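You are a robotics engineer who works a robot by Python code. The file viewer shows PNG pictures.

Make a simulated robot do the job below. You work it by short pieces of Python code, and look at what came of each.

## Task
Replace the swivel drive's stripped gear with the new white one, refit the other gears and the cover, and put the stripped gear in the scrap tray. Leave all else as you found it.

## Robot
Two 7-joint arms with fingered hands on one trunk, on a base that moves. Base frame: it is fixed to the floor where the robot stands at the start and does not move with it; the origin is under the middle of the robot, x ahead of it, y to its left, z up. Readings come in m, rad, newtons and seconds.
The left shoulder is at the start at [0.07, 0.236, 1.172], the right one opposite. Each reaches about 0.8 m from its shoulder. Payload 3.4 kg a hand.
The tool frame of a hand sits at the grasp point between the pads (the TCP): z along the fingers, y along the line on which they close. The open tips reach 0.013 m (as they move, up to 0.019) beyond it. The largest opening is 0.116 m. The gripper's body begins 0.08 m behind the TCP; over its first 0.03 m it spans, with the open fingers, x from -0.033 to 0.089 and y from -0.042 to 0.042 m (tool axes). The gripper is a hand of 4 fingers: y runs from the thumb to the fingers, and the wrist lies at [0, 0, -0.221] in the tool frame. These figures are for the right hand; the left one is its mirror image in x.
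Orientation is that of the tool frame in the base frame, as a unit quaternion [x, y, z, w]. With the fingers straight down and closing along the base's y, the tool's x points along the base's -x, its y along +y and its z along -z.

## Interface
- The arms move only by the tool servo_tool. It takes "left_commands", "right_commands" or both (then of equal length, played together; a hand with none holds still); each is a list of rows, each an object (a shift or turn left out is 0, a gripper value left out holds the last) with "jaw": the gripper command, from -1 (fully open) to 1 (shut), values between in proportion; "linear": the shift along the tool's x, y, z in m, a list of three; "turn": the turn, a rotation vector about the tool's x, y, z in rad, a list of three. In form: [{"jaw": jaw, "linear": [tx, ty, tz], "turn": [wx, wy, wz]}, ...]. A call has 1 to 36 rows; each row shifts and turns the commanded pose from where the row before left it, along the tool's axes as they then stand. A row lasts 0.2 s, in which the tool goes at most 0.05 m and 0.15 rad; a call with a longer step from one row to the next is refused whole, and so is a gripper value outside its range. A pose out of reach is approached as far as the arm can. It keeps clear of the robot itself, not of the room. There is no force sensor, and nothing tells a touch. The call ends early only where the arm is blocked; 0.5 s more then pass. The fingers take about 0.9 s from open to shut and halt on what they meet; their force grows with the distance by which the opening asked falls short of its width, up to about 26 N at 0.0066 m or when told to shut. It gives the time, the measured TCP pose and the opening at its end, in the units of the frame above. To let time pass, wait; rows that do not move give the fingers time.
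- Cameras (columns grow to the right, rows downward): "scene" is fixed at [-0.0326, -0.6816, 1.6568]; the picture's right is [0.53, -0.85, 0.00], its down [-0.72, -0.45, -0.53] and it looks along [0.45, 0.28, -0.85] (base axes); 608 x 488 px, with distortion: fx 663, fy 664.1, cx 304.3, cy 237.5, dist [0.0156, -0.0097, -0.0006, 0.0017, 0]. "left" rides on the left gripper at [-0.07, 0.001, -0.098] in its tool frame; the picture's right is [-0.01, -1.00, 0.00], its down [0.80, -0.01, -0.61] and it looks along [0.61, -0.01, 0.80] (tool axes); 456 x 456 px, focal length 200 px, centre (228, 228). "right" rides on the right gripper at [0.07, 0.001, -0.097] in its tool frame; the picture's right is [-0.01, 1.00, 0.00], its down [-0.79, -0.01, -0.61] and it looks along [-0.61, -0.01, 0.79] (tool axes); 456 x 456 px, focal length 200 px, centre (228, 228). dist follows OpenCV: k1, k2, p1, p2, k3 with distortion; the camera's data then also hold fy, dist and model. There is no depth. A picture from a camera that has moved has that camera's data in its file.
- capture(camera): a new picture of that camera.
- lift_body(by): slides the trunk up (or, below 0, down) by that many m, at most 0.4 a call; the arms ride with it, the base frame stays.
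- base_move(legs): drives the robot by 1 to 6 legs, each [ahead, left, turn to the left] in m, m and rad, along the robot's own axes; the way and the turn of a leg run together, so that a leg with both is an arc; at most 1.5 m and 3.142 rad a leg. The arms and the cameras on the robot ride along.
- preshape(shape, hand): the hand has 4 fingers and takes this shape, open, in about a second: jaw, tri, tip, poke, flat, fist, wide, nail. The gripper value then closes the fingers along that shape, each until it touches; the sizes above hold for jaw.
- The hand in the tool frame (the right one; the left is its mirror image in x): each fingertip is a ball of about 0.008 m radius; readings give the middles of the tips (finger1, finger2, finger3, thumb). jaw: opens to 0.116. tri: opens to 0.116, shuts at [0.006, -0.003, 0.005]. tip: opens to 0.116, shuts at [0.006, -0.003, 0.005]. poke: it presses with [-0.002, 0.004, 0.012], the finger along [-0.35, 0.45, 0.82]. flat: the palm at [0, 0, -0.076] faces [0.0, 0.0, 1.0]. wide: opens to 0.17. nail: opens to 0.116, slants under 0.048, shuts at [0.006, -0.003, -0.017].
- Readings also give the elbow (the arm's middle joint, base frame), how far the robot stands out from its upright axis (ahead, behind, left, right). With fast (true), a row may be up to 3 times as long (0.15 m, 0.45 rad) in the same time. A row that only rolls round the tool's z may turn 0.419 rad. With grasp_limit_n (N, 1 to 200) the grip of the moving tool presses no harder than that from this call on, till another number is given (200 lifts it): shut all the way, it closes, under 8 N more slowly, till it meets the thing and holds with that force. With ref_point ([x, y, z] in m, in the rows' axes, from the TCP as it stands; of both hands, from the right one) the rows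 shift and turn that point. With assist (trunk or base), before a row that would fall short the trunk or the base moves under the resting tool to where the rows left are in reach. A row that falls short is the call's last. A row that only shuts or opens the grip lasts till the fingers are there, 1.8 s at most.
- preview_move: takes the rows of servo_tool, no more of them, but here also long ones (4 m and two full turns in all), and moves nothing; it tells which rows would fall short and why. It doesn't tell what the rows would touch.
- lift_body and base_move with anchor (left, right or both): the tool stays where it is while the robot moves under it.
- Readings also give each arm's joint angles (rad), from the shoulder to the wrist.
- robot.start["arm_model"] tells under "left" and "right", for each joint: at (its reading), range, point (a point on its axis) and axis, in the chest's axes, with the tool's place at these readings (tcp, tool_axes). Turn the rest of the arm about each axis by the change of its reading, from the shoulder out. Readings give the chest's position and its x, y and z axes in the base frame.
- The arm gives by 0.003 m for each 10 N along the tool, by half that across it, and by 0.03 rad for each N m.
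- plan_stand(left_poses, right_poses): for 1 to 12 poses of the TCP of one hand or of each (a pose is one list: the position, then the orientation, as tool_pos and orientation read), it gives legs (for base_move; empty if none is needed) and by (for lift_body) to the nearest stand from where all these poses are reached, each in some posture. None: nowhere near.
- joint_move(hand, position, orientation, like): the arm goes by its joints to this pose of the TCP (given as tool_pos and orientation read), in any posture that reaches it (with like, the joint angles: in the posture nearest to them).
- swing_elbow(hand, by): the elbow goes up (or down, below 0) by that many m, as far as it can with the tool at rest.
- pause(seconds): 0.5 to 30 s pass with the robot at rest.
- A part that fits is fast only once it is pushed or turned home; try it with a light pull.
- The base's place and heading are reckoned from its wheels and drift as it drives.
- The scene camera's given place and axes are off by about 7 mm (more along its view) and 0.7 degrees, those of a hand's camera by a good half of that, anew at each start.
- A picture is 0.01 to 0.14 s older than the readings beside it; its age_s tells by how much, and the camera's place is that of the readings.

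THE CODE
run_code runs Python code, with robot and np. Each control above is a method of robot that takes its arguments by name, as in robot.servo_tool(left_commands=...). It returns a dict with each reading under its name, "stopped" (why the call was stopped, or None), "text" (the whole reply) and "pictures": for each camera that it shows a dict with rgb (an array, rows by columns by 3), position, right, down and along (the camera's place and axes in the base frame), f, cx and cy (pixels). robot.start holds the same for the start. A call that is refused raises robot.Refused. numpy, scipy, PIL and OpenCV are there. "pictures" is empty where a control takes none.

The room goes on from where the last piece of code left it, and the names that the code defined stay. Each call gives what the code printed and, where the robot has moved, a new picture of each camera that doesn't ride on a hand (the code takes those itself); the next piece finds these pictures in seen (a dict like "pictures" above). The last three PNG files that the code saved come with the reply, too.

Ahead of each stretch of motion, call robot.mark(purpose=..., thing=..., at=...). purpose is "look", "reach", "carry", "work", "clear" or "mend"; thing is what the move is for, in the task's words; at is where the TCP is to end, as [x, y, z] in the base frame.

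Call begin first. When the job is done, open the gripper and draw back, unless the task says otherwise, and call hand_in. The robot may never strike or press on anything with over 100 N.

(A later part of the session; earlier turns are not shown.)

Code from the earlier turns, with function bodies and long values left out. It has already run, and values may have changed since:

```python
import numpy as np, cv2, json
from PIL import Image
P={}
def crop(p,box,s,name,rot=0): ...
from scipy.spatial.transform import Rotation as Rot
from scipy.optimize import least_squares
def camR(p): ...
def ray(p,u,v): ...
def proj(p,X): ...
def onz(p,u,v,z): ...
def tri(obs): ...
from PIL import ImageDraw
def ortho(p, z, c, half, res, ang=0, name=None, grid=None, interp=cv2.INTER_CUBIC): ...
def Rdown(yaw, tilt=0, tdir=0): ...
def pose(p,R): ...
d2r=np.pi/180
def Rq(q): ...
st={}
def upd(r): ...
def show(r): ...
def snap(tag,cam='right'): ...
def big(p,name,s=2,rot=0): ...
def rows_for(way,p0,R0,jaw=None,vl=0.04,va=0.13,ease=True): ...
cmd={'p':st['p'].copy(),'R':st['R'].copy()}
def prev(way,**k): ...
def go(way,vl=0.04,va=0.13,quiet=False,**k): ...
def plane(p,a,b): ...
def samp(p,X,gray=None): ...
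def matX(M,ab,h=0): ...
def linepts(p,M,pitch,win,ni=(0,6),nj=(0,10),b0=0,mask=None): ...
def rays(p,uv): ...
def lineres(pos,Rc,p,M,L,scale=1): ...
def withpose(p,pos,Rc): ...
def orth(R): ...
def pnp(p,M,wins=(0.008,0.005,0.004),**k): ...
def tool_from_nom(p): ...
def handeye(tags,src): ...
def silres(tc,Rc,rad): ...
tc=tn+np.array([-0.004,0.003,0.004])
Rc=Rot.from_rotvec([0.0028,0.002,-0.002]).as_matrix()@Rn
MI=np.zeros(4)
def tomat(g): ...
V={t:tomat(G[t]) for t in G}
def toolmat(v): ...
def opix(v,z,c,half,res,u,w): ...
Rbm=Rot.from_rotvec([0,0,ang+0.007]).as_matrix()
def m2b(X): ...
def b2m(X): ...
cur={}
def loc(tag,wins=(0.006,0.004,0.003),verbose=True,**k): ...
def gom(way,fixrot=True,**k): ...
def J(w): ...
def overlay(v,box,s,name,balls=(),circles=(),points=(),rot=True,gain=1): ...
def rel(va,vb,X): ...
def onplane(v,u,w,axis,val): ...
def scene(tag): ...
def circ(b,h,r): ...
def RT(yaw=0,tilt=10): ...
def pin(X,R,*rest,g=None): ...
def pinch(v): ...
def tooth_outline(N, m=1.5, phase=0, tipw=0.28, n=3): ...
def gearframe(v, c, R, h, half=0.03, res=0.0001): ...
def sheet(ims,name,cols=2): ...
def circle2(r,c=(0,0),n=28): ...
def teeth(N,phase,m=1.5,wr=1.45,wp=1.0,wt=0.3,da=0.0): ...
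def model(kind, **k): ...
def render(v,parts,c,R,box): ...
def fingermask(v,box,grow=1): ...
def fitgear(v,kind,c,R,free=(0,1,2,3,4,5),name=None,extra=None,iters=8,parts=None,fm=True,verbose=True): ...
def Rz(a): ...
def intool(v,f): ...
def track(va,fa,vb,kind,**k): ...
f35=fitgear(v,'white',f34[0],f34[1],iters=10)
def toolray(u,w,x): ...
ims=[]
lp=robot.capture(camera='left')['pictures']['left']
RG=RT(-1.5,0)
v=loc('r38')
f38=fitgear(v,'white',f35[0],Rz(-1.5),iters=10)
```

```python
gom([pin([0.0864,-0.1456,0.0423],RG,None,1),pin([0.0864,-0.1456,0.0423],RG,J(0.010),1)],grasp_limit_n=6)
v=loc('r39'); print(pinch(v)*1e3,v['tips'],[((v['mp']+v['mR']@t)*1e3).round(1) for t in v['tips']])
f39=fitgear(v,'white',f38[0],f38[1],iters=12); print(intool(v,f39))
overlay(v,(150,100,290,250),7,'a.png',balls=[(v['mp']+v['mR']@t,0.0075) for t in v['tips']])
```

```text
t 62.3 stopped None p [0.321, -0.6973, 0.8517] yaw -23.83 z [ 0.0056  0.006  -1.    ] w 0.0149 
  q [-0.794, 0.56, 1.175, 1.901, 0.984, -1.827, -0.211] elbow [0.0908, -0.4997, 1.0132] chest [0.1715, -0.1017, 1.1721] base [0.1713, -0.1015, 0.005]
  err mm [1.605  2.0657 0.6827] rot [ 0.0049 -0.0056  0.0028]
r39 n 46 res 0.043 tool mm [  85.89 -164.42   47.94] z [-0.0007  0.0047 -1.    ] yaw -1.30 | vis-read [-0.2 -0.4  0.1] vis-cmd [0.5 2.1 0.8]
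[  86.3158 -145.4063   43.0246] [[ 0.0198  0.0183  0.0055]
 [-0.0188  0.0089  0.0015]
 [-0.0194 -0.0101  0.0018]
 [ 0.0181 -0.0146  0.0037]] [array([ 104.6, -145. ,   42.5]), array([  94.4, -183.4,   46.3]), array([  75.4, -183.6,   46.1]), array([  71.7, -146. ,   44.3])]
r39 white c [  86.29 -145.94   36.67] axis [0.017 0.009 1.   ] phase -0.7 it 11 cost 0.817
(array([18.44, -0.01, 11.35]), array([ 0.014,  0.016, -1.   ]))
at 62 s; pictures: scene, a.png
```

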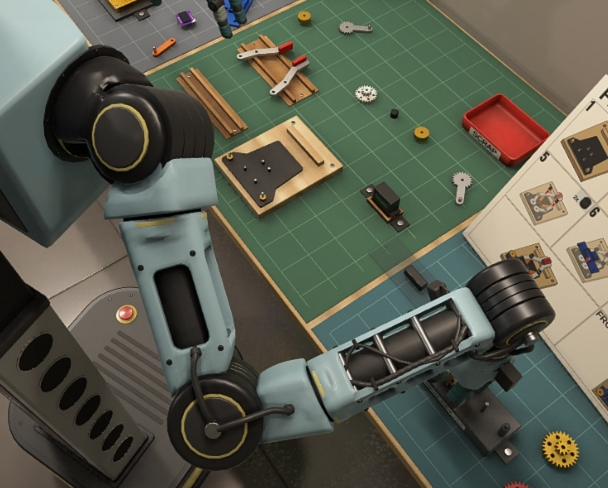

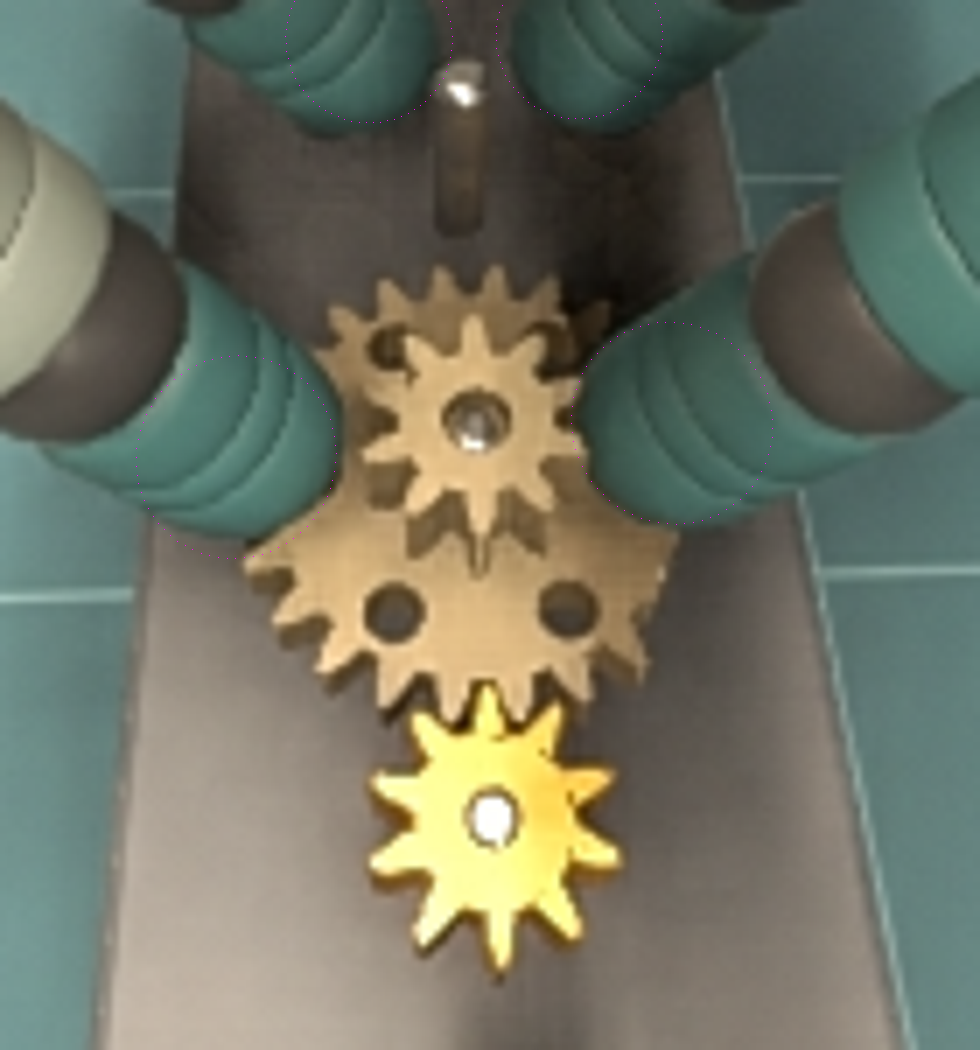

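```python
robot.mark(purpose='carry',thing='stripped gear',at=[0.775,-0.565,0.83])
p=cur['p'].copy()
gom([(p+[0,0,0.009],None,None,3)])
v=loc('r40'); print(v['tips'])
f40=track(V['r39'],f39,v,'white',name='c.png',iters=14)
crop(v,(150,100,290,250),6,'a.png',180)
```

```text
t 63.4 stopped None p [0.3217, -0.6969, 0.8614] yaw -23.92 z [ 0.0039  0.0049 -1.    ] w 0.0146 
  q [-0.796, 0.571, 1.194, 1.911, 0.997, -1.852, -0.206] elbow [0.0887, -0.5058, 1.0135] chest [0.1714, -0.1018, 1.1721] base [0.1713, -0.1015, 0.005]
  err mm [2.305  2.4657 1.3827] rot [ 0.0038 -0.0039  0.0011]
r40 n 49 res 0.041 tool mm [  86.44 -164.48   56.85] z [-0.0014  0.0034 -1.    ] yaw -1.27 | vis-read [-0.1 -1.1 -0.6] vis-cmd [1.1 2.1 0.7]
[[ 0.0198  0.0183  0.0055]
 [-0.0187  0.0072  0.0021]
 [-0.019  -0.0077  0.0017]
 [ 0.0181 -0.0146  0.0037]]
r40 white c [  86.81 -145.97   45.7 ] axis [0.019 0.009 1.   ] phase -0.7 it 13 cost 0.618
  in tool (array([18.48, -0.03, 11.22]), array([ 0.013,  0.018, -1.   ]))
at 63 s; pictures: scene, c.png, a.png
```

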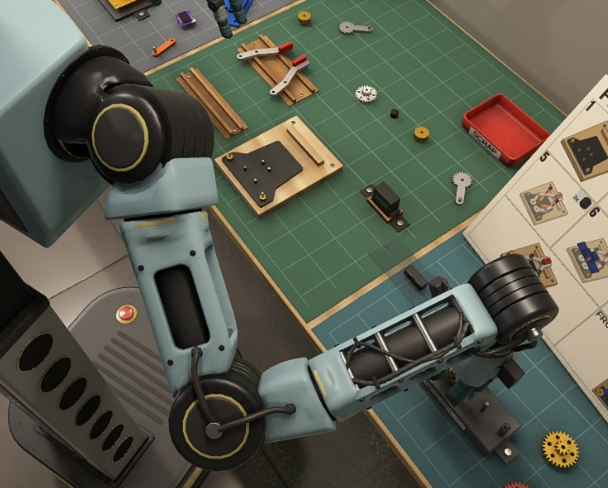

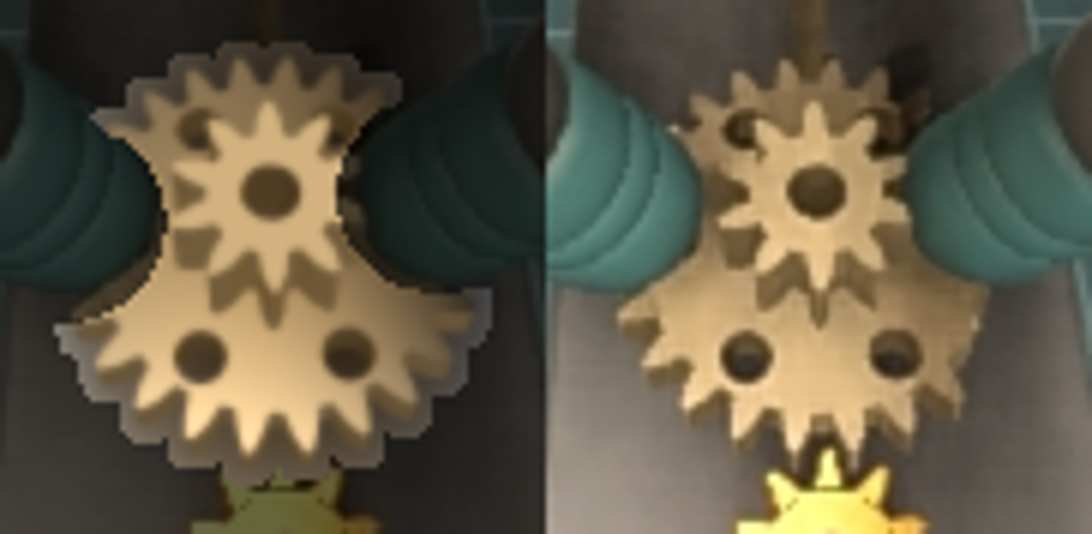

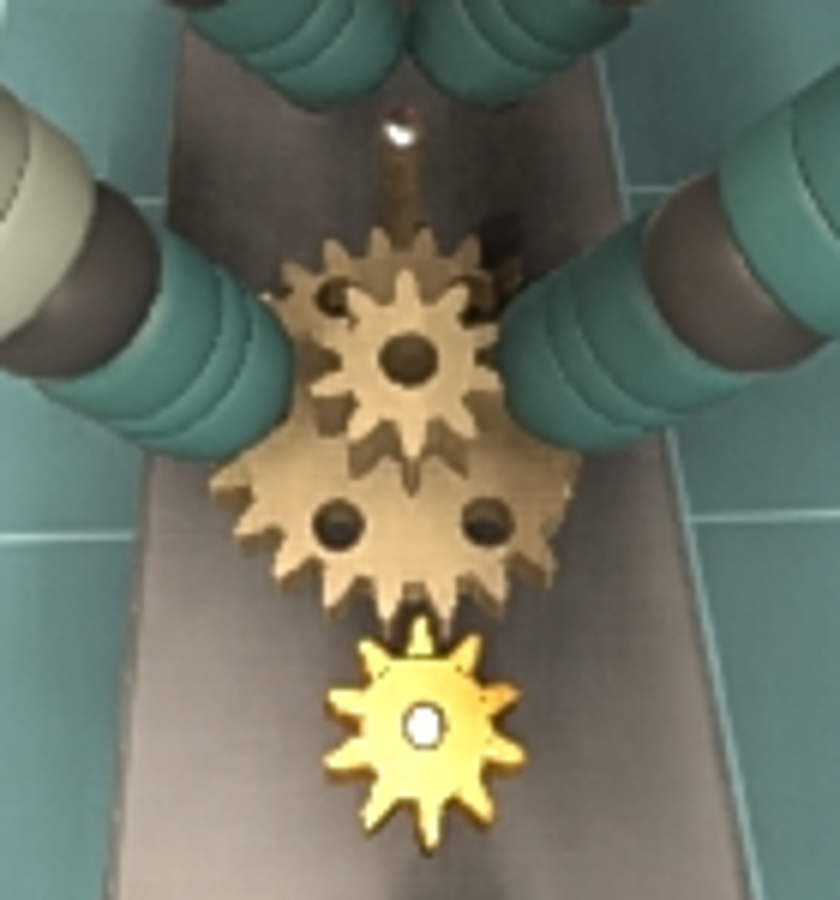

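```python
for t in ['r1','r9','r11','s0']:
    v=V[t]; L=linepts(v,MI,0.05,0.004,ni=(0,11),nj=(0,10),b0=0.52)
    if len(L)==0: continue
    X=np.array([onz(v,u,w,0) for _,_,u,w in L]); d=np.where(L[:,0]==0,X[:,0],X[:,1])-L[:,1]
    print(t,[(int((L[:,0]==k).sum()),round(np.median(d[L[:,0]==k])*1e3,2),round(np.std(d[L[:,0]==k])*1e3,2)) for k in (0,1)])
sg=scene('s8')
ims=[ortho(V[t],0.025,(0.46,0.13),(0.1,0.075),0.0003,0,None,0.02) for t in ['r1','s0']]+[ortho(V[t],0.007,(0.32,0.325),(0.04,0.03),0.00012,0,None,0.01) for t in ['r1','s0']]
sheet(ims,'a.png',2)
```

```text
r1 [(72, np.float64(0.02), np.float64(0.3)), (61, np.float64(-0.48), np.float64(0.38))]
r9 [(2, np.float64(0.13), np.float64(0.02)), (5, np.float64(-0.11), np.float64(0.04))]
s0 [(119, np.float64(-0.12), np.float64(0.21)), (117, np.float64(-0.14), np.float64(0.21))]
at 63 s; pictures: a.png
```

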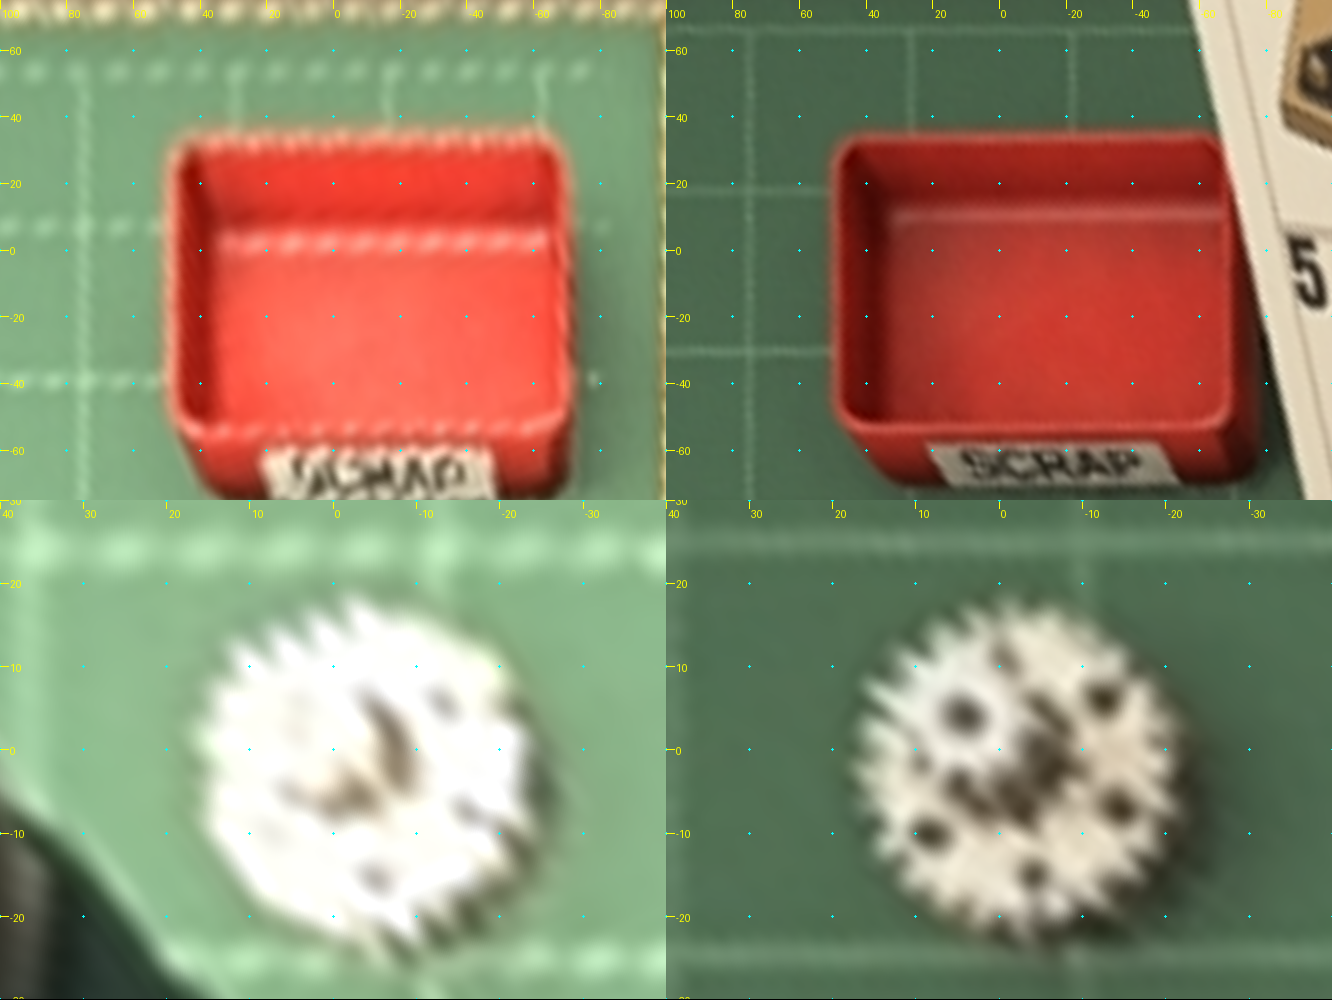

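```python
_lp=linepts
def linepts(p,M,pitch,win,both=True,**k):
    A=[x for x in (_lp(p,M,pitch,win),_lp(p,M,pitch,win,ni=(0,11),nj=(0,9),b0=0.52),_lp(p,M,pitch,win,ni=(0,11),nj=(9,10),b0=0.52)[:0]) if len(x)]
    return np.vstack(A)
RTr=RT(90,20)
way=[pin([0.0866,-0.1455,0.066],RG,None,2),pin([0.09,-0.135,0.095],RT(3,0)),pin([0.16,0.01,0.10],RT(33,0)),pin([0.29,0.12,0.10],RT(65,10)),pin([0.435,0.122,0.065],RTr)]
prev([(m2b(w[0]),Rbm@w[1],*w[2:]) for w in way+[pin([0.444,0.12,0.022],RTr)]])
```

```text
19 every row is in reach
right fingertips at the last pose, as now bent (base frame): [[0.769, -0.554, 0.826], [0.797, -0.578, 0.842], [0.791, -0.592, 0.842], [0.757, -0.585, 0.828]]
at 63 s; pictures: scene
```

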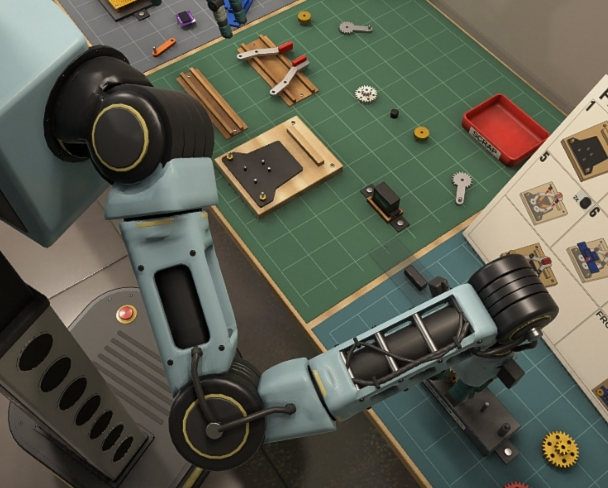

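```python
gom(way[:2])
v=loc('r41'); f41=track(V['r40'],f40,v,'white',iters=8); big(v,'b.png',2,180)
if abs(intool(v,f41)[0][2]-11.3)<1.5:
    gom(way[2:])
    v=loc('r42'); print(pinch(v)*1e3); f42=track(V['r41'],f41,v,'white',iters=8); big(v,'a.png',2,180)
```

```text
t 64.5 stopped None p [0.3303, -0.6887, 0.903] yaw -19.95 z [-0.0061 -0.0018 -1.    ] w 0.0146 
  q [-0.836, 0.63, 1.265, 1.979, 1.079, -1.936, -0.188] elbow [0.0943, -0.5207, 1.0286] chest [0.1715, -0.1015, 1.173] base [0.1714, -0.1015, 0.005]
  err mm [ 2.6671  2.7142 -0.163 ] rot [ 0.0008  0.0061 -0.004 ]
r41 n 65 res 0.059 tool mm [  90.67 -153.45   98.53] z [-0.0027 -0.0076 -1.    ] yaw 2.61 | vis-read [-0.6 -0.9 -0.6] vis-cmd [ 0.8  2.6 -0.7]
r41 white c [  89.8  -134.98   87.34] axis [0.023 0.017 1.   ] phase 3.0 it 7 cost 0.630
  in tool (array([18.57, -0.  , 11.04]), array([ 0.008,  0.021, -1.   ]))
t 68.0 stopped None p [0.7666, -0.5708, 0.8797] yaw 67.92 z [ 0.3226 -0.1253 -0.9382] w 0.0155 
  q [-1.141, 2.264, 0.546, 1.237, 1.894, -0.745, -0.974] elbow [0.4181, -0.5351, 1.2259] chest [0.1741, -0.1009, 1.1703] base [0.1713, -0.1015, 0.005]
  err mm [ 0.3267  4.8356 -1.1332] rot [ 0.0001 -0.0006  0.0044]
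r42 n 31 res 0.038 tool mm [449.02 121.88  76.54] z [ 0.3454  0.0046 -0.9384] yaw 90.20 | vis-read [ 0.2 -2.1  0.7] vis-cmd [-1.4  2.5 -0.4]
[432.916  121.8662  65.2864]
r42 white c [435.99 121.87  59.03] axis [-0.35   0.024  0.936] phase 90.5 it 7 cost 0.701
  in tool (array([18.28, -0.03, 11.93]), array([ 0.005,  0.029, -1.   ]))
at 68 s; pictures: scene, b.png, a.png
```

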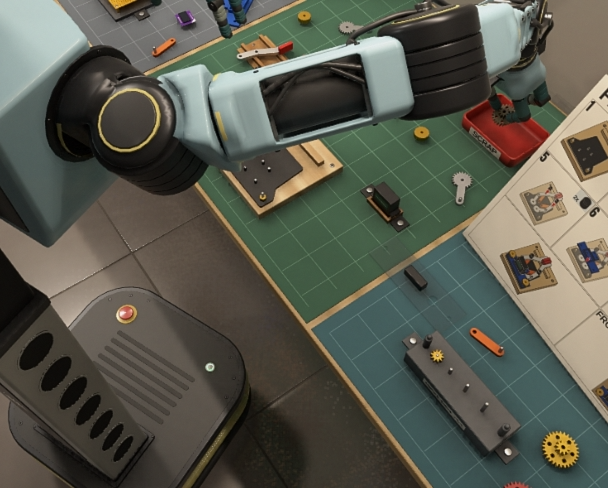

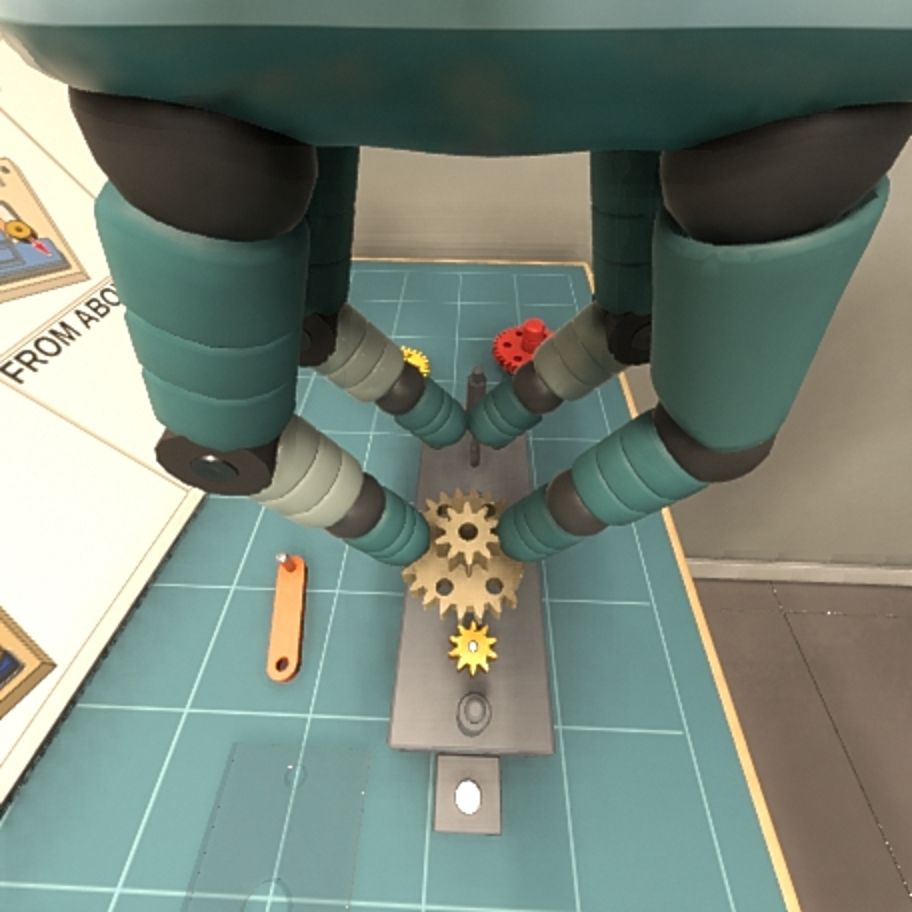

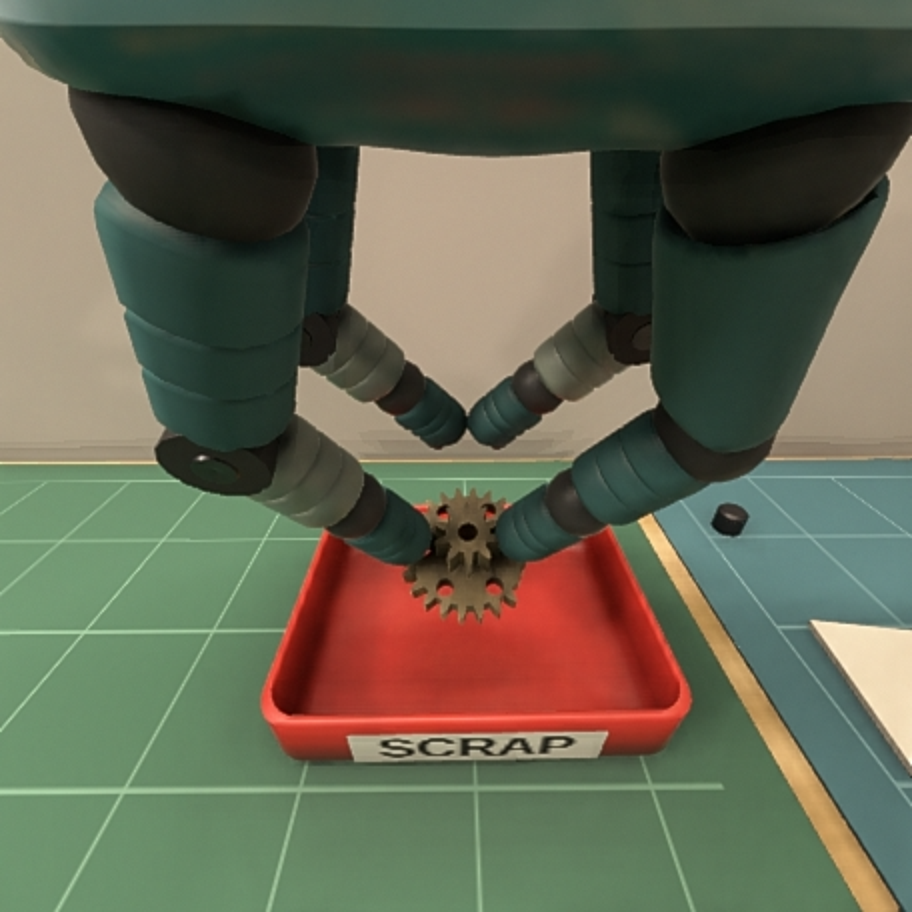

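```python
s9=scene('s9')
gom([pin([0.442,0.12,0.04],RTr),pin([0.443,0.12,0.0225],RTr,None,2)])
v=loc('r43'); print(pinch(v)*1e3); f43=track(V['r42'],f42,v,'white',iters=8); big(v,'a.png',2,180)
crop(s9,(390,310,540,480),6,'b.png')
```

```text
t 69.0 stopped None p [0.7747, -0.5821, 0.8548] yaw 67.66 z [ 0.3214 -0.1298 -0.938 ] w 0.0155 
  q [-1.148, 2.546, 0.115, 1.122, 2.566, -0.52, -1.292] elbow [0.4591, -0.4873, 1.2409] chest [0.1719, -0.0998, 1.1728] base [0.1713, -0.1015, 0.005]
  err mm [-0.1978 -0.8377 16.8114] rot [-0.0011 -0.0047  0.0033]
r43 n 21 res 0.021 tool mm [460.49 116.76  51.37] z [ 0.3502  0.001  -0.9367] yaw 90.13 | vis-read [-0.1  0.1  0.5] vis-cmd [-0.  -0.8 17.3]
[444.4465 116.7293  40.0315]
r43 white c [447.25 116.78  33.79] axis [-0.357  0.032  0.934] phase 90.5 it 7 cost 0.593
  in tool (array([18.56,  0.04, 11.83]), array([ 0.007,  0.033, -0.999]))
at 69 s; pictures: scene, a.png, b.png
```

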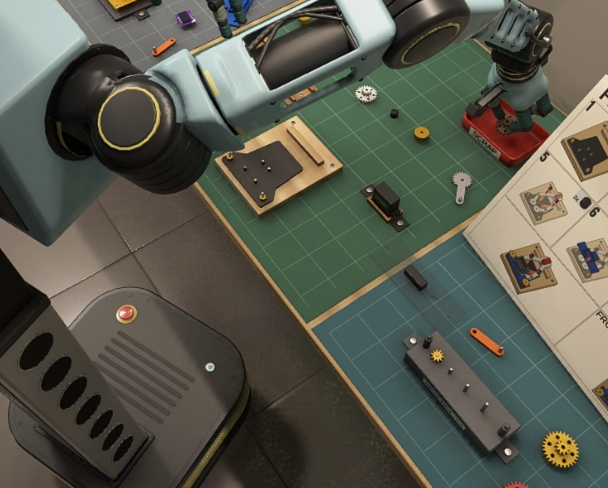

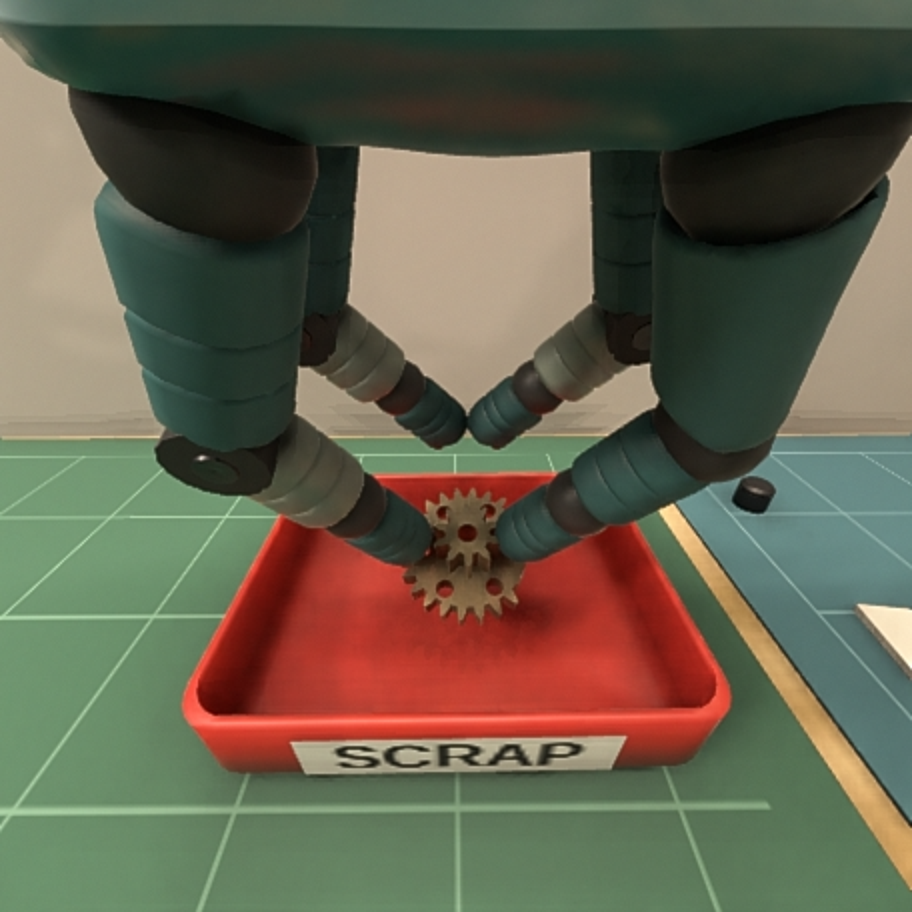

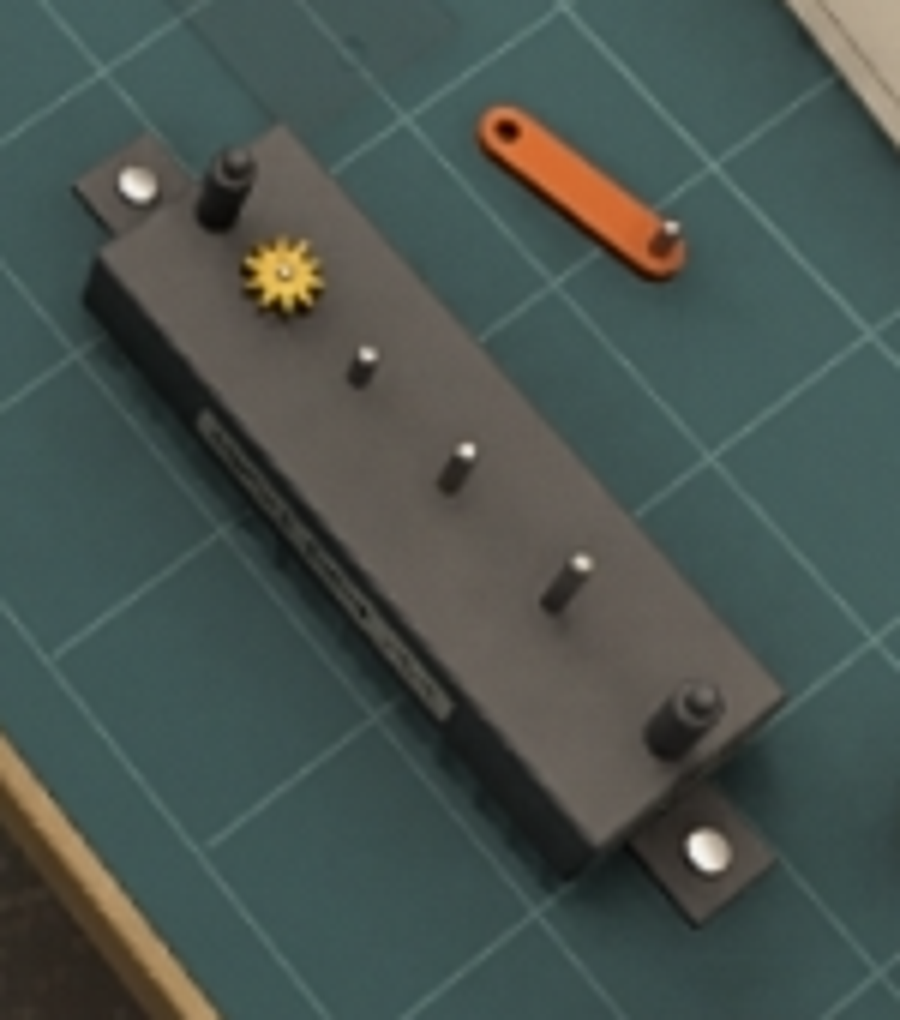

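```python
print(st['r']['text'])
AM=robot.start['arm_model']['right']; lim=np.array(AM['range'])
def fk(q,links=False):
    R=np.eye(3);t=np.zeros(3);pts=[]
    for i in range(7):
        p=np.array(AM['point'][i]);a=np.array(AM['axis'][i]);a=a/np.linalg.norm(a); pts.append(R@p+t)
        Ri=Rot.from_rotvec(a*(q[i]-AM['at'][i])).as_matrix(); t=t+R@(p-Ri@p); R=R@Ri
    T=R@np.array(AM['tcp'])+t; RT_=R@orth(np.array(AM['tool_axes']).T)
    return (T,RT_,pts) if links else (T,RT_)
ch=np.array([0.172,-0.101,1.172])
T,Rt,pts=fk(st['r']['right_joint angles'],True); print(T+ch,st['p'],pts[3]+ch)
def ik(p,R,q0,ez=None,dz=0):
    c=ch+[0,0,dz]
    def f(q):
        T,Rt,pts=fk(q,True); r=list((T+c-p)*100)+list(Rot.from_matrix(Rt@R.T).as_rotvec()*20)
        r+=list((q-q0)*0.01)
        if ez is not None: r.append((pts[3][2]+c[2]-ez)*5)
        return r
    s=least_squares(f,np.clip(q0,lim[:,0]+.02,lim[:,1]-.02),bounds=(lim[:,0],lim[:,1])); T,Rt,pts=fk(s.x,True)
    return s.x,np.linalg.norm(T+c-p),pts[3]+c
for yaw in (0,45,90):
  for ez in (1.04,1.1):
    w=pin([0.318,0.3235,0.07],RT(yaw,0)); print(yaw,ez,*ik(m2b(w[0]),Rbm@w[1],np.array([1.2,0.4,-1.0,1.1,1.2,-1.5,0.3]),ez))
for ez in (1.04,1.1,1.15):
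    print('here',*ik(st['p']+[0,0,0.05],st['R'],np.array([1.2,0.4,-1.0,1.1,1.2,-1.5,-1]),ez))
```

```text
t: 69.0
left_tool_pos: [0.5807, -0.1054, 0.9887]
left_orientation: [0.001, 1.0, 0.001, -0.001]
left_grip_width: 0.1157
left_shape: jaw
left_fingertips: [[-0.0187, 0.0664, 0.0051], [0.0191, 0.0655, 0.0049], [0.0184, -0.066, 0.0048], [-0.0187, -0.066, 0.0051]]
left_joint angles: [1.389, 0.265, -1.267, 1.742, -1.709, 1.85, -0.141]
left_elbow: [0.5078, 0.1844, 1.1324]
right_tool_pos: [0.7747, -0.5821, 0.8548]
right_orientation: [0.191, 0.966, -0.033, 0.173]
right_grip_width: 0.0155
right_shape: jaw
right_fingertips: [[0.0198, 0.0183, 0.0055], [-0.0187, 0.0072, 0.0021], [-0.019, -0.0077, 0.0017], [0.0181, -0.0146, 0.0037]]
right_joint angles: [-1.148, 2.546, 0.115, 1.122, 2.566, -0.52, -1.292]
right_elbow: [0.4591, -0.4873, 1.2409]
right hand out of reach, approached as far as the arm can: row 2 (row 2: joint 1, 2 at its end (1 is at the shoulder); short by 0.008 m and 0.0 rad)
right joints allow a turn about the tool's z of: [4.189, -1.745]
trunk travel left (down, up): [-0.679, 0.261]
robot x, y, heading: [0.1713, -0.1015, 0.005]
stands out: [0.64, 0.263, 0.341, 0.535]
chest position: [0.1719, -0.0998, 1.1728]
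chest axes: [[1.0, -0.0019, -0.0028], [0.0019, 1.0, 0.0016], [0.0028, -0.0016, 1.0]]
[ 0.7729 -0.5792  0.8583] [ 0.7747 -0.5821  0.8548] [ 0.4595 -0.4859  1.2409]
0 1.04 [ 0.8926  0.5812 -0.7235  1.3844  0.9288 -1.8269  0.8694] 4.012203248325988e-08 [ 0.4397 -0.4698  1.04  ]
0 1.1 [ 1.1868  0.7409 -1.2216  1.3844  1.2825 -1.5986  0.9847] 5.116565294495025e-08 [ 0.4477 -0.5001  1.1   ]
45 1.04 [ 0.9128  0.5194 -0.6879  1.2921  0.8691 -1.8311  0.0288] 3.751247021542055e-08 [ 0.4487 -0.4554  1.04  ]
45 1.1 [ 1.2001  0.6895 -1.2144  1.2921  1.2695 -1.5997  0.1564] 2.2094249582989076e-08 [ 0.4563 -0.4886  1.1   ]
90 1.04 [ 0.9314  0.4542 -0.6649  1.2241  0.8148 -1.8348 -0.7799] 9.243237691994084e-08 [ 0.457  -0.4396  1.0401]
90 1.1 [ 1.2137  0.6322 -1.2149  1.2241  1.2574 -1.6008 -0.6404] 2.4426964440035346e-08 [ 0.4651 -0.4753  1.1   ]
here [ 0.7814  0.6892 -0.2303  1.1476  0.5882 -1.5428 -1.2995] 8.918168250877278e-08 [ 0.4115 -0.5044  1.0401]
here [ 1.0366  0.965  -0.8974  1.1476  1.0566 -1.3268 -1.0982] 2.8790849476481286e-08 [ 0.399  -0.5475  1.1   ]
here [ 1.422   1.0416 -1.5438  1.1476  1.3651 -1.1403 -1.024 ] 4.465556488353743e-08 [ 0.401  -0.5569  1.15  ]
at 69 s; pictures: none, as the robot has not moved
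```

```python
r=upd(robot.lift_body(by=-0.017)); show(r)
cmd['p']=st['p'].copy(); cmd['R']=st['R'].copy()
v=loc('r44'); print(pinch(v)*1e3); f44=track(V['r43'],f43,v,'white',iters=8); big(v,'a.png',2,180)
```

```text
t 70.0 stopped None p [0.7745, -0.5803, 0.8364] yaw 67.64 z [ 0.321  -0.1317 -0.9379] w 0.0155 
  q [-1.145, 2.56, 0.096, 1.122, 2.599, -0.517, -1.307] elbow [0.4624, -0.4856, 1.2229] chest [0.1739, -0.1013, 1.1545] base [0.1713, -0.1015, 0.005]
r44 n 15 res 0.014 tool mm [460.65 116.77  33.97] z [ 0.3492 -0.0016 -0.937 ] yaw 90.03 | vis-read [ 0.9 -1.5  1.5] vis-cmd [ 0.9 -1.5  1.5]
[444.5957 116.7436  22.6529]
r44 white c [447.24 116.79  16.59] axis [-0.353  0.034  0.935] phase 90.4 it 7 cost 0.591
  in tool (array([18.64,  0.05, 11.61]), array([ 0.004,  0.032, -0.999]))
at 70 s; pictures: scene, a.png
```

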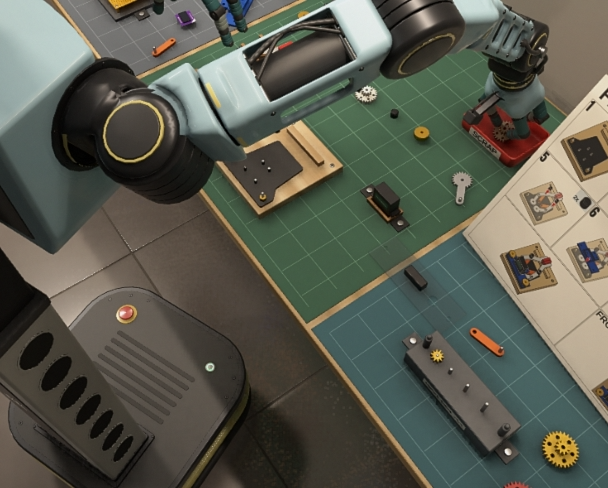

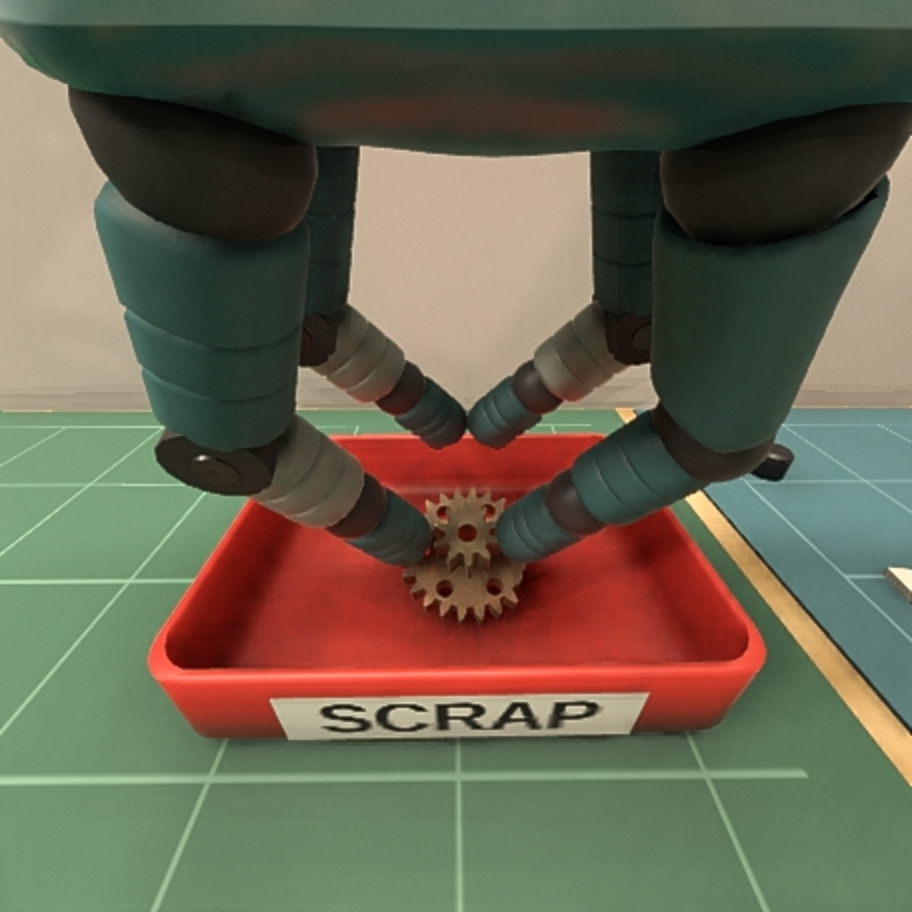

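```python
robot.mark(purpose='clear',thing='stripped gear',at=[float(x) for x in m2b(pin([0.42,0.13,0.09],RTr)[0])])
gom([(cur['p'],None,J(0.042),1)])
v=loc('r45'); big(v,'a.png',2,180); print(v['tips'])
ch=np.array([0.172,-0.101,1.155])
# poster as a plane patch (mat frame)
pA=np.array([0.255,0.012,0.0]); pB=np.array([0.208,-0.41,0.0]); pu=b2m([0.6766,-0.6795,1.0662])-pA; pe=(pB-pA)/np.linalg.norm(pB-pA); pu-=pe*(pu@pe); pu/=np.linalg.norm(pu)
def dposter(X):
    d=b2m(X)-pA; s=np.clip(d@pe,0,0.43); t=np.clip(d@pu,0,0.55); return np.linalg.norm(d-s*pe-t*pu)
def body(q):
    T,Rt,pts=fk(q,True); T=T+ch; pts=[p+ch for p in pts]
    B=[(pts[3]+(pts[5]-pts[3])*f,0.065) for f in np.linspace(0,1,6)]+[(pts[1]+(pts[3]-pts[1])*f,0.07) for f in (0.5,0.75)]
    B+=[(T+Rt@np.array(x),r) for x,r in [((0,0,-0.15),0.06),((0.075,0,-0.105),0.03),((-0.075,0,-0.12),0.03),((0,0.04,-0.05),0.04),((0,-0.04,-0.05),0.04),((0,0,-0.01),0.035)]]
    return T,B,pts
def jpath(qa,qb,verbose=True):
    out=[]
    for s in np.linspace(0,1,11):
        T,B,pts=body(qa+(qb-qa)*s); out.append((s,*b2m(T),min(dposter(x)-r for x,r in B),min(x[2]-r for x,r in B)-0.804,min(np.linalg.norm(x-np.array([0.58,-0.105,1.05]))-r for x,r in B)))
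    out=np.array(out)
    if verbose: print(out.round(3))
    return out
qn=np.array(st['r']['right_joint angles'])
for start in ([0.42,0.13,0.10],[0.33,0.2,0.13],[0.25,0.2,0.13]):
    w=pin(start,RT(80,10)); qa,e,el=ik(m2b(w[0]),Rbm@w[1],qn); print('start',start,qa,e,el)
    w=pin([0.318,0.3235,0.10],RT(45,0)); qb,e,el=ik(m2b(w[0]),Rbm@w[1],np.array([1.2,0.7,-1.2,1.3,1.27,-1.6,0.15]),1.1); print(qb,e)
    jpath(qa,qb)
```

```text
t 71.0 stopped None p [0.7748, -0.5802, 0.8362] yaw 67.64 z [ 0.321  -0.1317 -0.9379] w 0.0411 
  q [-1.147, 2.56, 0.096, 1.121, 2.601, -0.517, -1.307] elbow [0.4595, -0.4866, 1.2223] chest [0.1741, -0.1014, 1.1546] base [0.1713, -0.1015, 0.005]
  err mm [ 0.3  0.1 -0.2] rot [0. 0. 0.]
r45 n 13 res 0.013 tool mm [460.65 117.29  33.89] z [ 0.351  -0.0023 -0.9364] yaw 90.02 | vis-read [ 0.7 -1.2  1.6] vis-cmd [ 0.9 -1.   1.4]
[[ 0.0189  0.028   0.0047]
 [-0.0196  0.0278  0.0047]
 [-0.019  -0.0289  0.0039]
 [ 0.0188 -0.0289  0.0052]]
start [0.42, 0.13, 0.1] [-1.0267  2.5656  0.1602  1.0492  2.5679 -0.9158 -1.1348] 2.125668617526571e-08 [ 0.4527 -0.4803  1.252 ]
[ 1.2716  0.7005 -1.1838  1.3226  1.3041 -1.6956  0.1704] 3.8043577667983595e-09
[[ 0.     0.438  0.127  0.108  0.07   0.083  0.342]
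 [ 0.1    0.428  0.005  0.163 -0.019  0.137  0.377]
 [ 0.2    0.387 -0.089  0.176 -0.03   0.15   0.405]
 [ 0.3    0.338 -0.142  0.15  -0.036  0.125  0.425]
 [ 0.4    0.297 -0.149  0.101 -0.038  0.076  0.435]
 [ 0.5    0.275 -0.113  0.047 -0.034  0.021  0.434]
 [ 0.6    0.272 -0.044  0.006 -0.024 -0.02   0.423]
 [ 0.7    0.282  0.044 -0.01  -0.043 -0.036  0.404]
 [ 0.8    0.3    0.138  0.002  0.031 -0.023  0.349]
 [ 0.9    0.318  0.229  0.042  0.122  0.017  0.266]
 [ 1.     0.331  0.31   0.105  0.19   0.08   0.19 ]]
start [0.33, 0.2, 0.13] [-0.6935  2.5656  0.1803  1.6064  2.2793 -0.8398 -0.6916] 5.886864784388242e-08 [ 0.4096 -0.4797  1.3167]
[ 1.2716  0.7005 -1.1838  1.3226  1.3041 -1.6956  0.1704] 3.8043577667983595e-09
[[ 0.     0.348  0.197  0.138  0.12   0.113  0.284]
 [ 0.1    0.366  0.099  0.179  0.039  0.153  0.36 ]
 [ 0.2    0.359  0.02   0.188 -0.011  0.162  0.42 ]
 [ 0.3    0.339 -0.03   0.168 -0.02   0.142  0.434]
 [ 0.4    0.32  -0.045  0.129 -0.029  0.104  0.439]
 [ 0.5    0.309 -0.024  0.086 -0.035  0.06   0.435]
 [ 0.6    0.306  0.026  0.051 -0.027  0.026  0.422]
 [ 0.7    0.31   0.094  0.034 -0.009  0.008  0.377]
 [ 0.8    0.318  0.169  0.037  0.058  0.012  0.316]
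 [ 0.9    0.325  0.243  0.062  0.136  0.037  0.251]
 [ 1.     0.331  0.31   0.105  0.19   0.08   0.19 ]]
start [0.25, 0.2, 0.13] [-0.4571  2.5656  0.0688  1.9884  2.1525 -0.7371 -0.4727] 8.847547214379477e-08 [ 0.3668 -0.4823  1.3502]
[ 1.2716  0.7005 -1.1838  1.3226  1.3041 -1.6956  0.1704] 3.8043577667983595e-09
[[ 0.     0.268  0.197  0.138  0.144  0.113  0.251]
 [ 0.1    0.301  0.132  0.171  0.093  0.145  0.309]
 [ 0.2    0.313  0.075  0.18   0.052  0.154  0.358]
 [ 0.3    0.314  0.036  0.166  0.017  0.141  0.392]
 [ 0.4    0.312  0.024  0.137 -0.002  0.112  0.407]
 [ 0.5    0.311  0.038  0.103 -0.002  0.078  0.402]
 [ 0.6    0.313  0.076  0.074 -0.019  0.049  0.379]
 [ 0.7    0.317  0.13   0.057  0.01   0.032  0.341]
 [ 0.8    0.322  0.192  0.057  0.079  0.031  0.293]
 [ 0.9    0.327  0.254  0.073  0.145  0.048  0.24 ]
 [ 1.     0.331  0.31   0.105  0.19   0.08   0.19 ]]
at 71 s; pictures: scene, a.png
```

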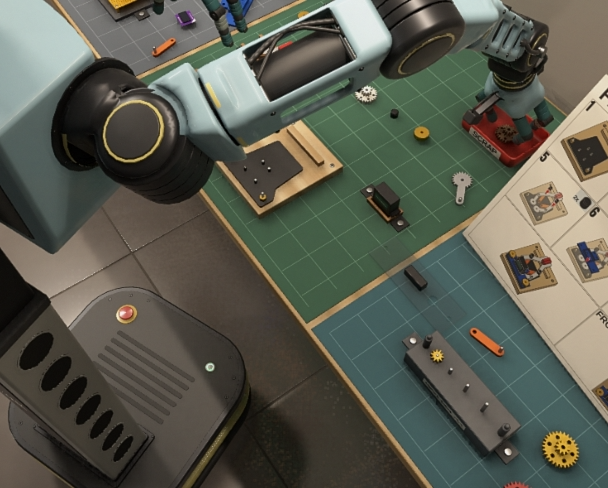

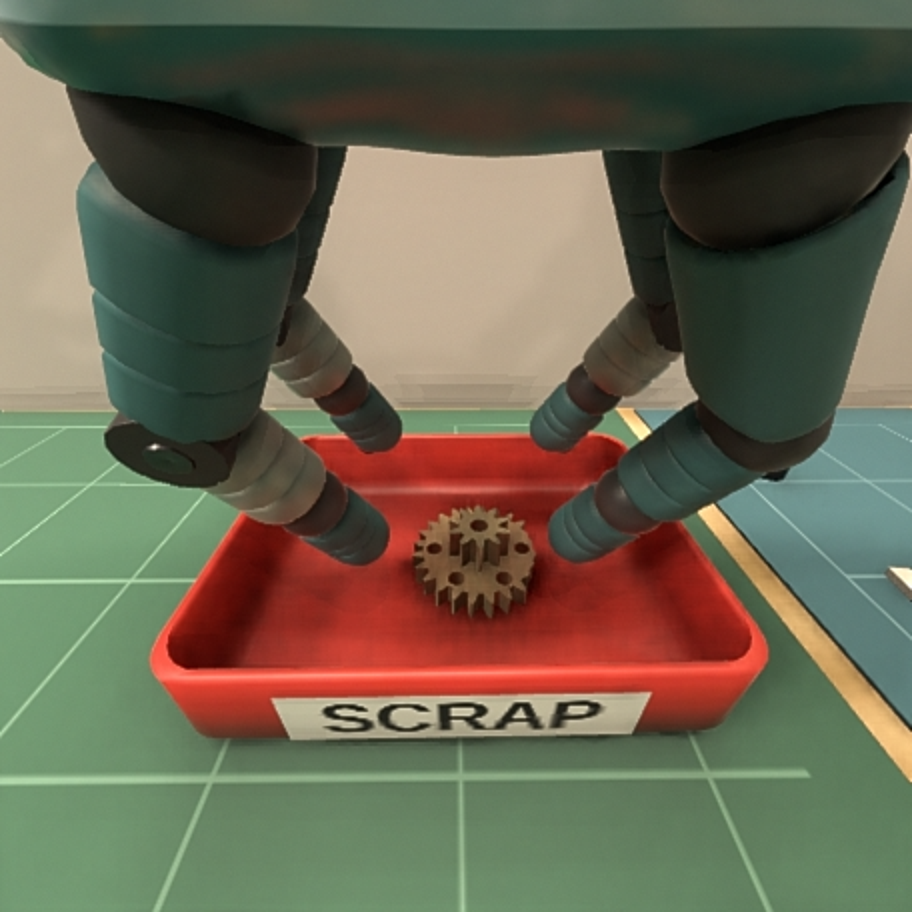

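```python
w=pin([0.318,0.3235,0.12],RT(45,0)); qb,e,el=ik(m2b(w[0]),Rbm@w[1],np.array([1.2,0.7,-1.2,1.3,1.27,-1.6,0.15]),1.12); print(qb,e)
for start in ([0.22,0.2,0.11],[0.18,0.16,0.11],[0.15,0.16,0.11],[0.15,0.2,0.11],[0.12,0.12,0.11]):
  for ez in (1.17,1.25,1.32):
    w=pin(start,RT(60,0)); qa,e,el=ik(m2b(w[0]),Rbm@w[1],np.array([-1.1,1.9,1,2,1.9,-1.3,-.5]),ez); o=jpath(qa,qb,False)
    print(start,ez,qa.round(2),round(e,4),el[2].round(3),'poster %.3f table %.3f left %.3f'%tuple(o[:,4:].min(0)))
```

```text
[ 1.3711  0.7187 -1.279   1.3267  1.388  -1.6879  0.1846] 5.365195414864222e-09
[0.22, 0.2, 0.11] 1.17 [-1.15  1.87  1.05  1.97  1.64 -1.41  0.01] 0.0 1.186 poster -0.003 table 0.020 left 0.187
[0.22, 0.2, 0.11] 1.25 [-0.68  2.07  0.46  1.97  1.84 -1.18 -0.04] 0.0 1.25 poster -0.000 table 0.030 left 0.187
[0.22, 0.2, 0.11] 1.32 [-0.52  2.41  0.13  1.97  2.17 -0.89 -0.19] 0.0 1.32 poster -0.014 table 0.034 left 0.187
[0.18, 0.16, 0.11] 1.17 [-0.78  1.65  0.7   2.15  1.58 -1.47 -0.01] 0.0 1.17 poster 0.032 table 0.029 left 0.187
[0.18, 0.16, 0.11] 1.25 [-0.27  1.96  0.06  2.15  1.78 -1.18 -0.05] 0.0 1.25 poster 0.033 table 0.042 left 0.187
[0.18, 0.16, 0.11] 1.32 [-0.28  2.29 -0.08  2.15  2.03 -0.9  -0.16] 0.0 1.32 poster 0.011 table 0.040 left 0.187
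[0.15, 0.16, 0.11] 1.17 [-1.15  1.55  1.1   2.28  1.53 -1.53  0.04] 0.0 1.153 poster 0.038 table 0.023 left 0.187
[0.15, 0.16, 0.11] 1.25 [-1.15  1.56  1.1   2.28  1.53 -1.53  0.04] 0.0001 1.153 poster 0.038 table 0.023 left 0.187
[0.15, 0.16, 0.11] 1.32 [-1.15  1.56  1.1   2.28  1.53 -1.53  0.04] 0.0002 1.153 poster 0.038 table 0.023 left 0.187
[0.15, 0.2, 0.11] 1.17 [-1.15  1.72  1.08  2.26  1.57 -1.47  0.17] 0.0 1.17 poster 0.030 table 0.028 left 0.187
[0.15, 0.2, 0.11] 1.25 [-0.43  1.98  0.26  2.26  1.75 -1.18  0.14] 0.0 1.25 poster 0.043 table 0.046 left 0.187
[0.15, 0.2, 0.11] 1.32 [-0.33  2.3   0.06  2.26  1.97 -0.9   0.04] 0.0 1.32 poster 0.027 table 0.050 left 0.187
[0.12, 0.12, 0.11] 1.17 [-1.15  1.31  1.13  2.39  1.48 -1.62 -0.07] 0.0001 1.127 poster 0.060 table 0.024 left 0.181
[0.12, 0.12, 0.11] 1.25 [-1.15  1.32  1.13  2.39  1.48 -1.62 -0.07] 0.0002 1.127 poster 0.060 table 0.024 left 0.181
[0.12, 0.12, 0.11] 1.32 [-1.15  1.32  1.13  2.39  1.48 -1.62 -0.07] 0.0003 1.127 poster 0.060 table 0.024 left 0.181
at 71 s; pictures: none, as the robot has not moved
```

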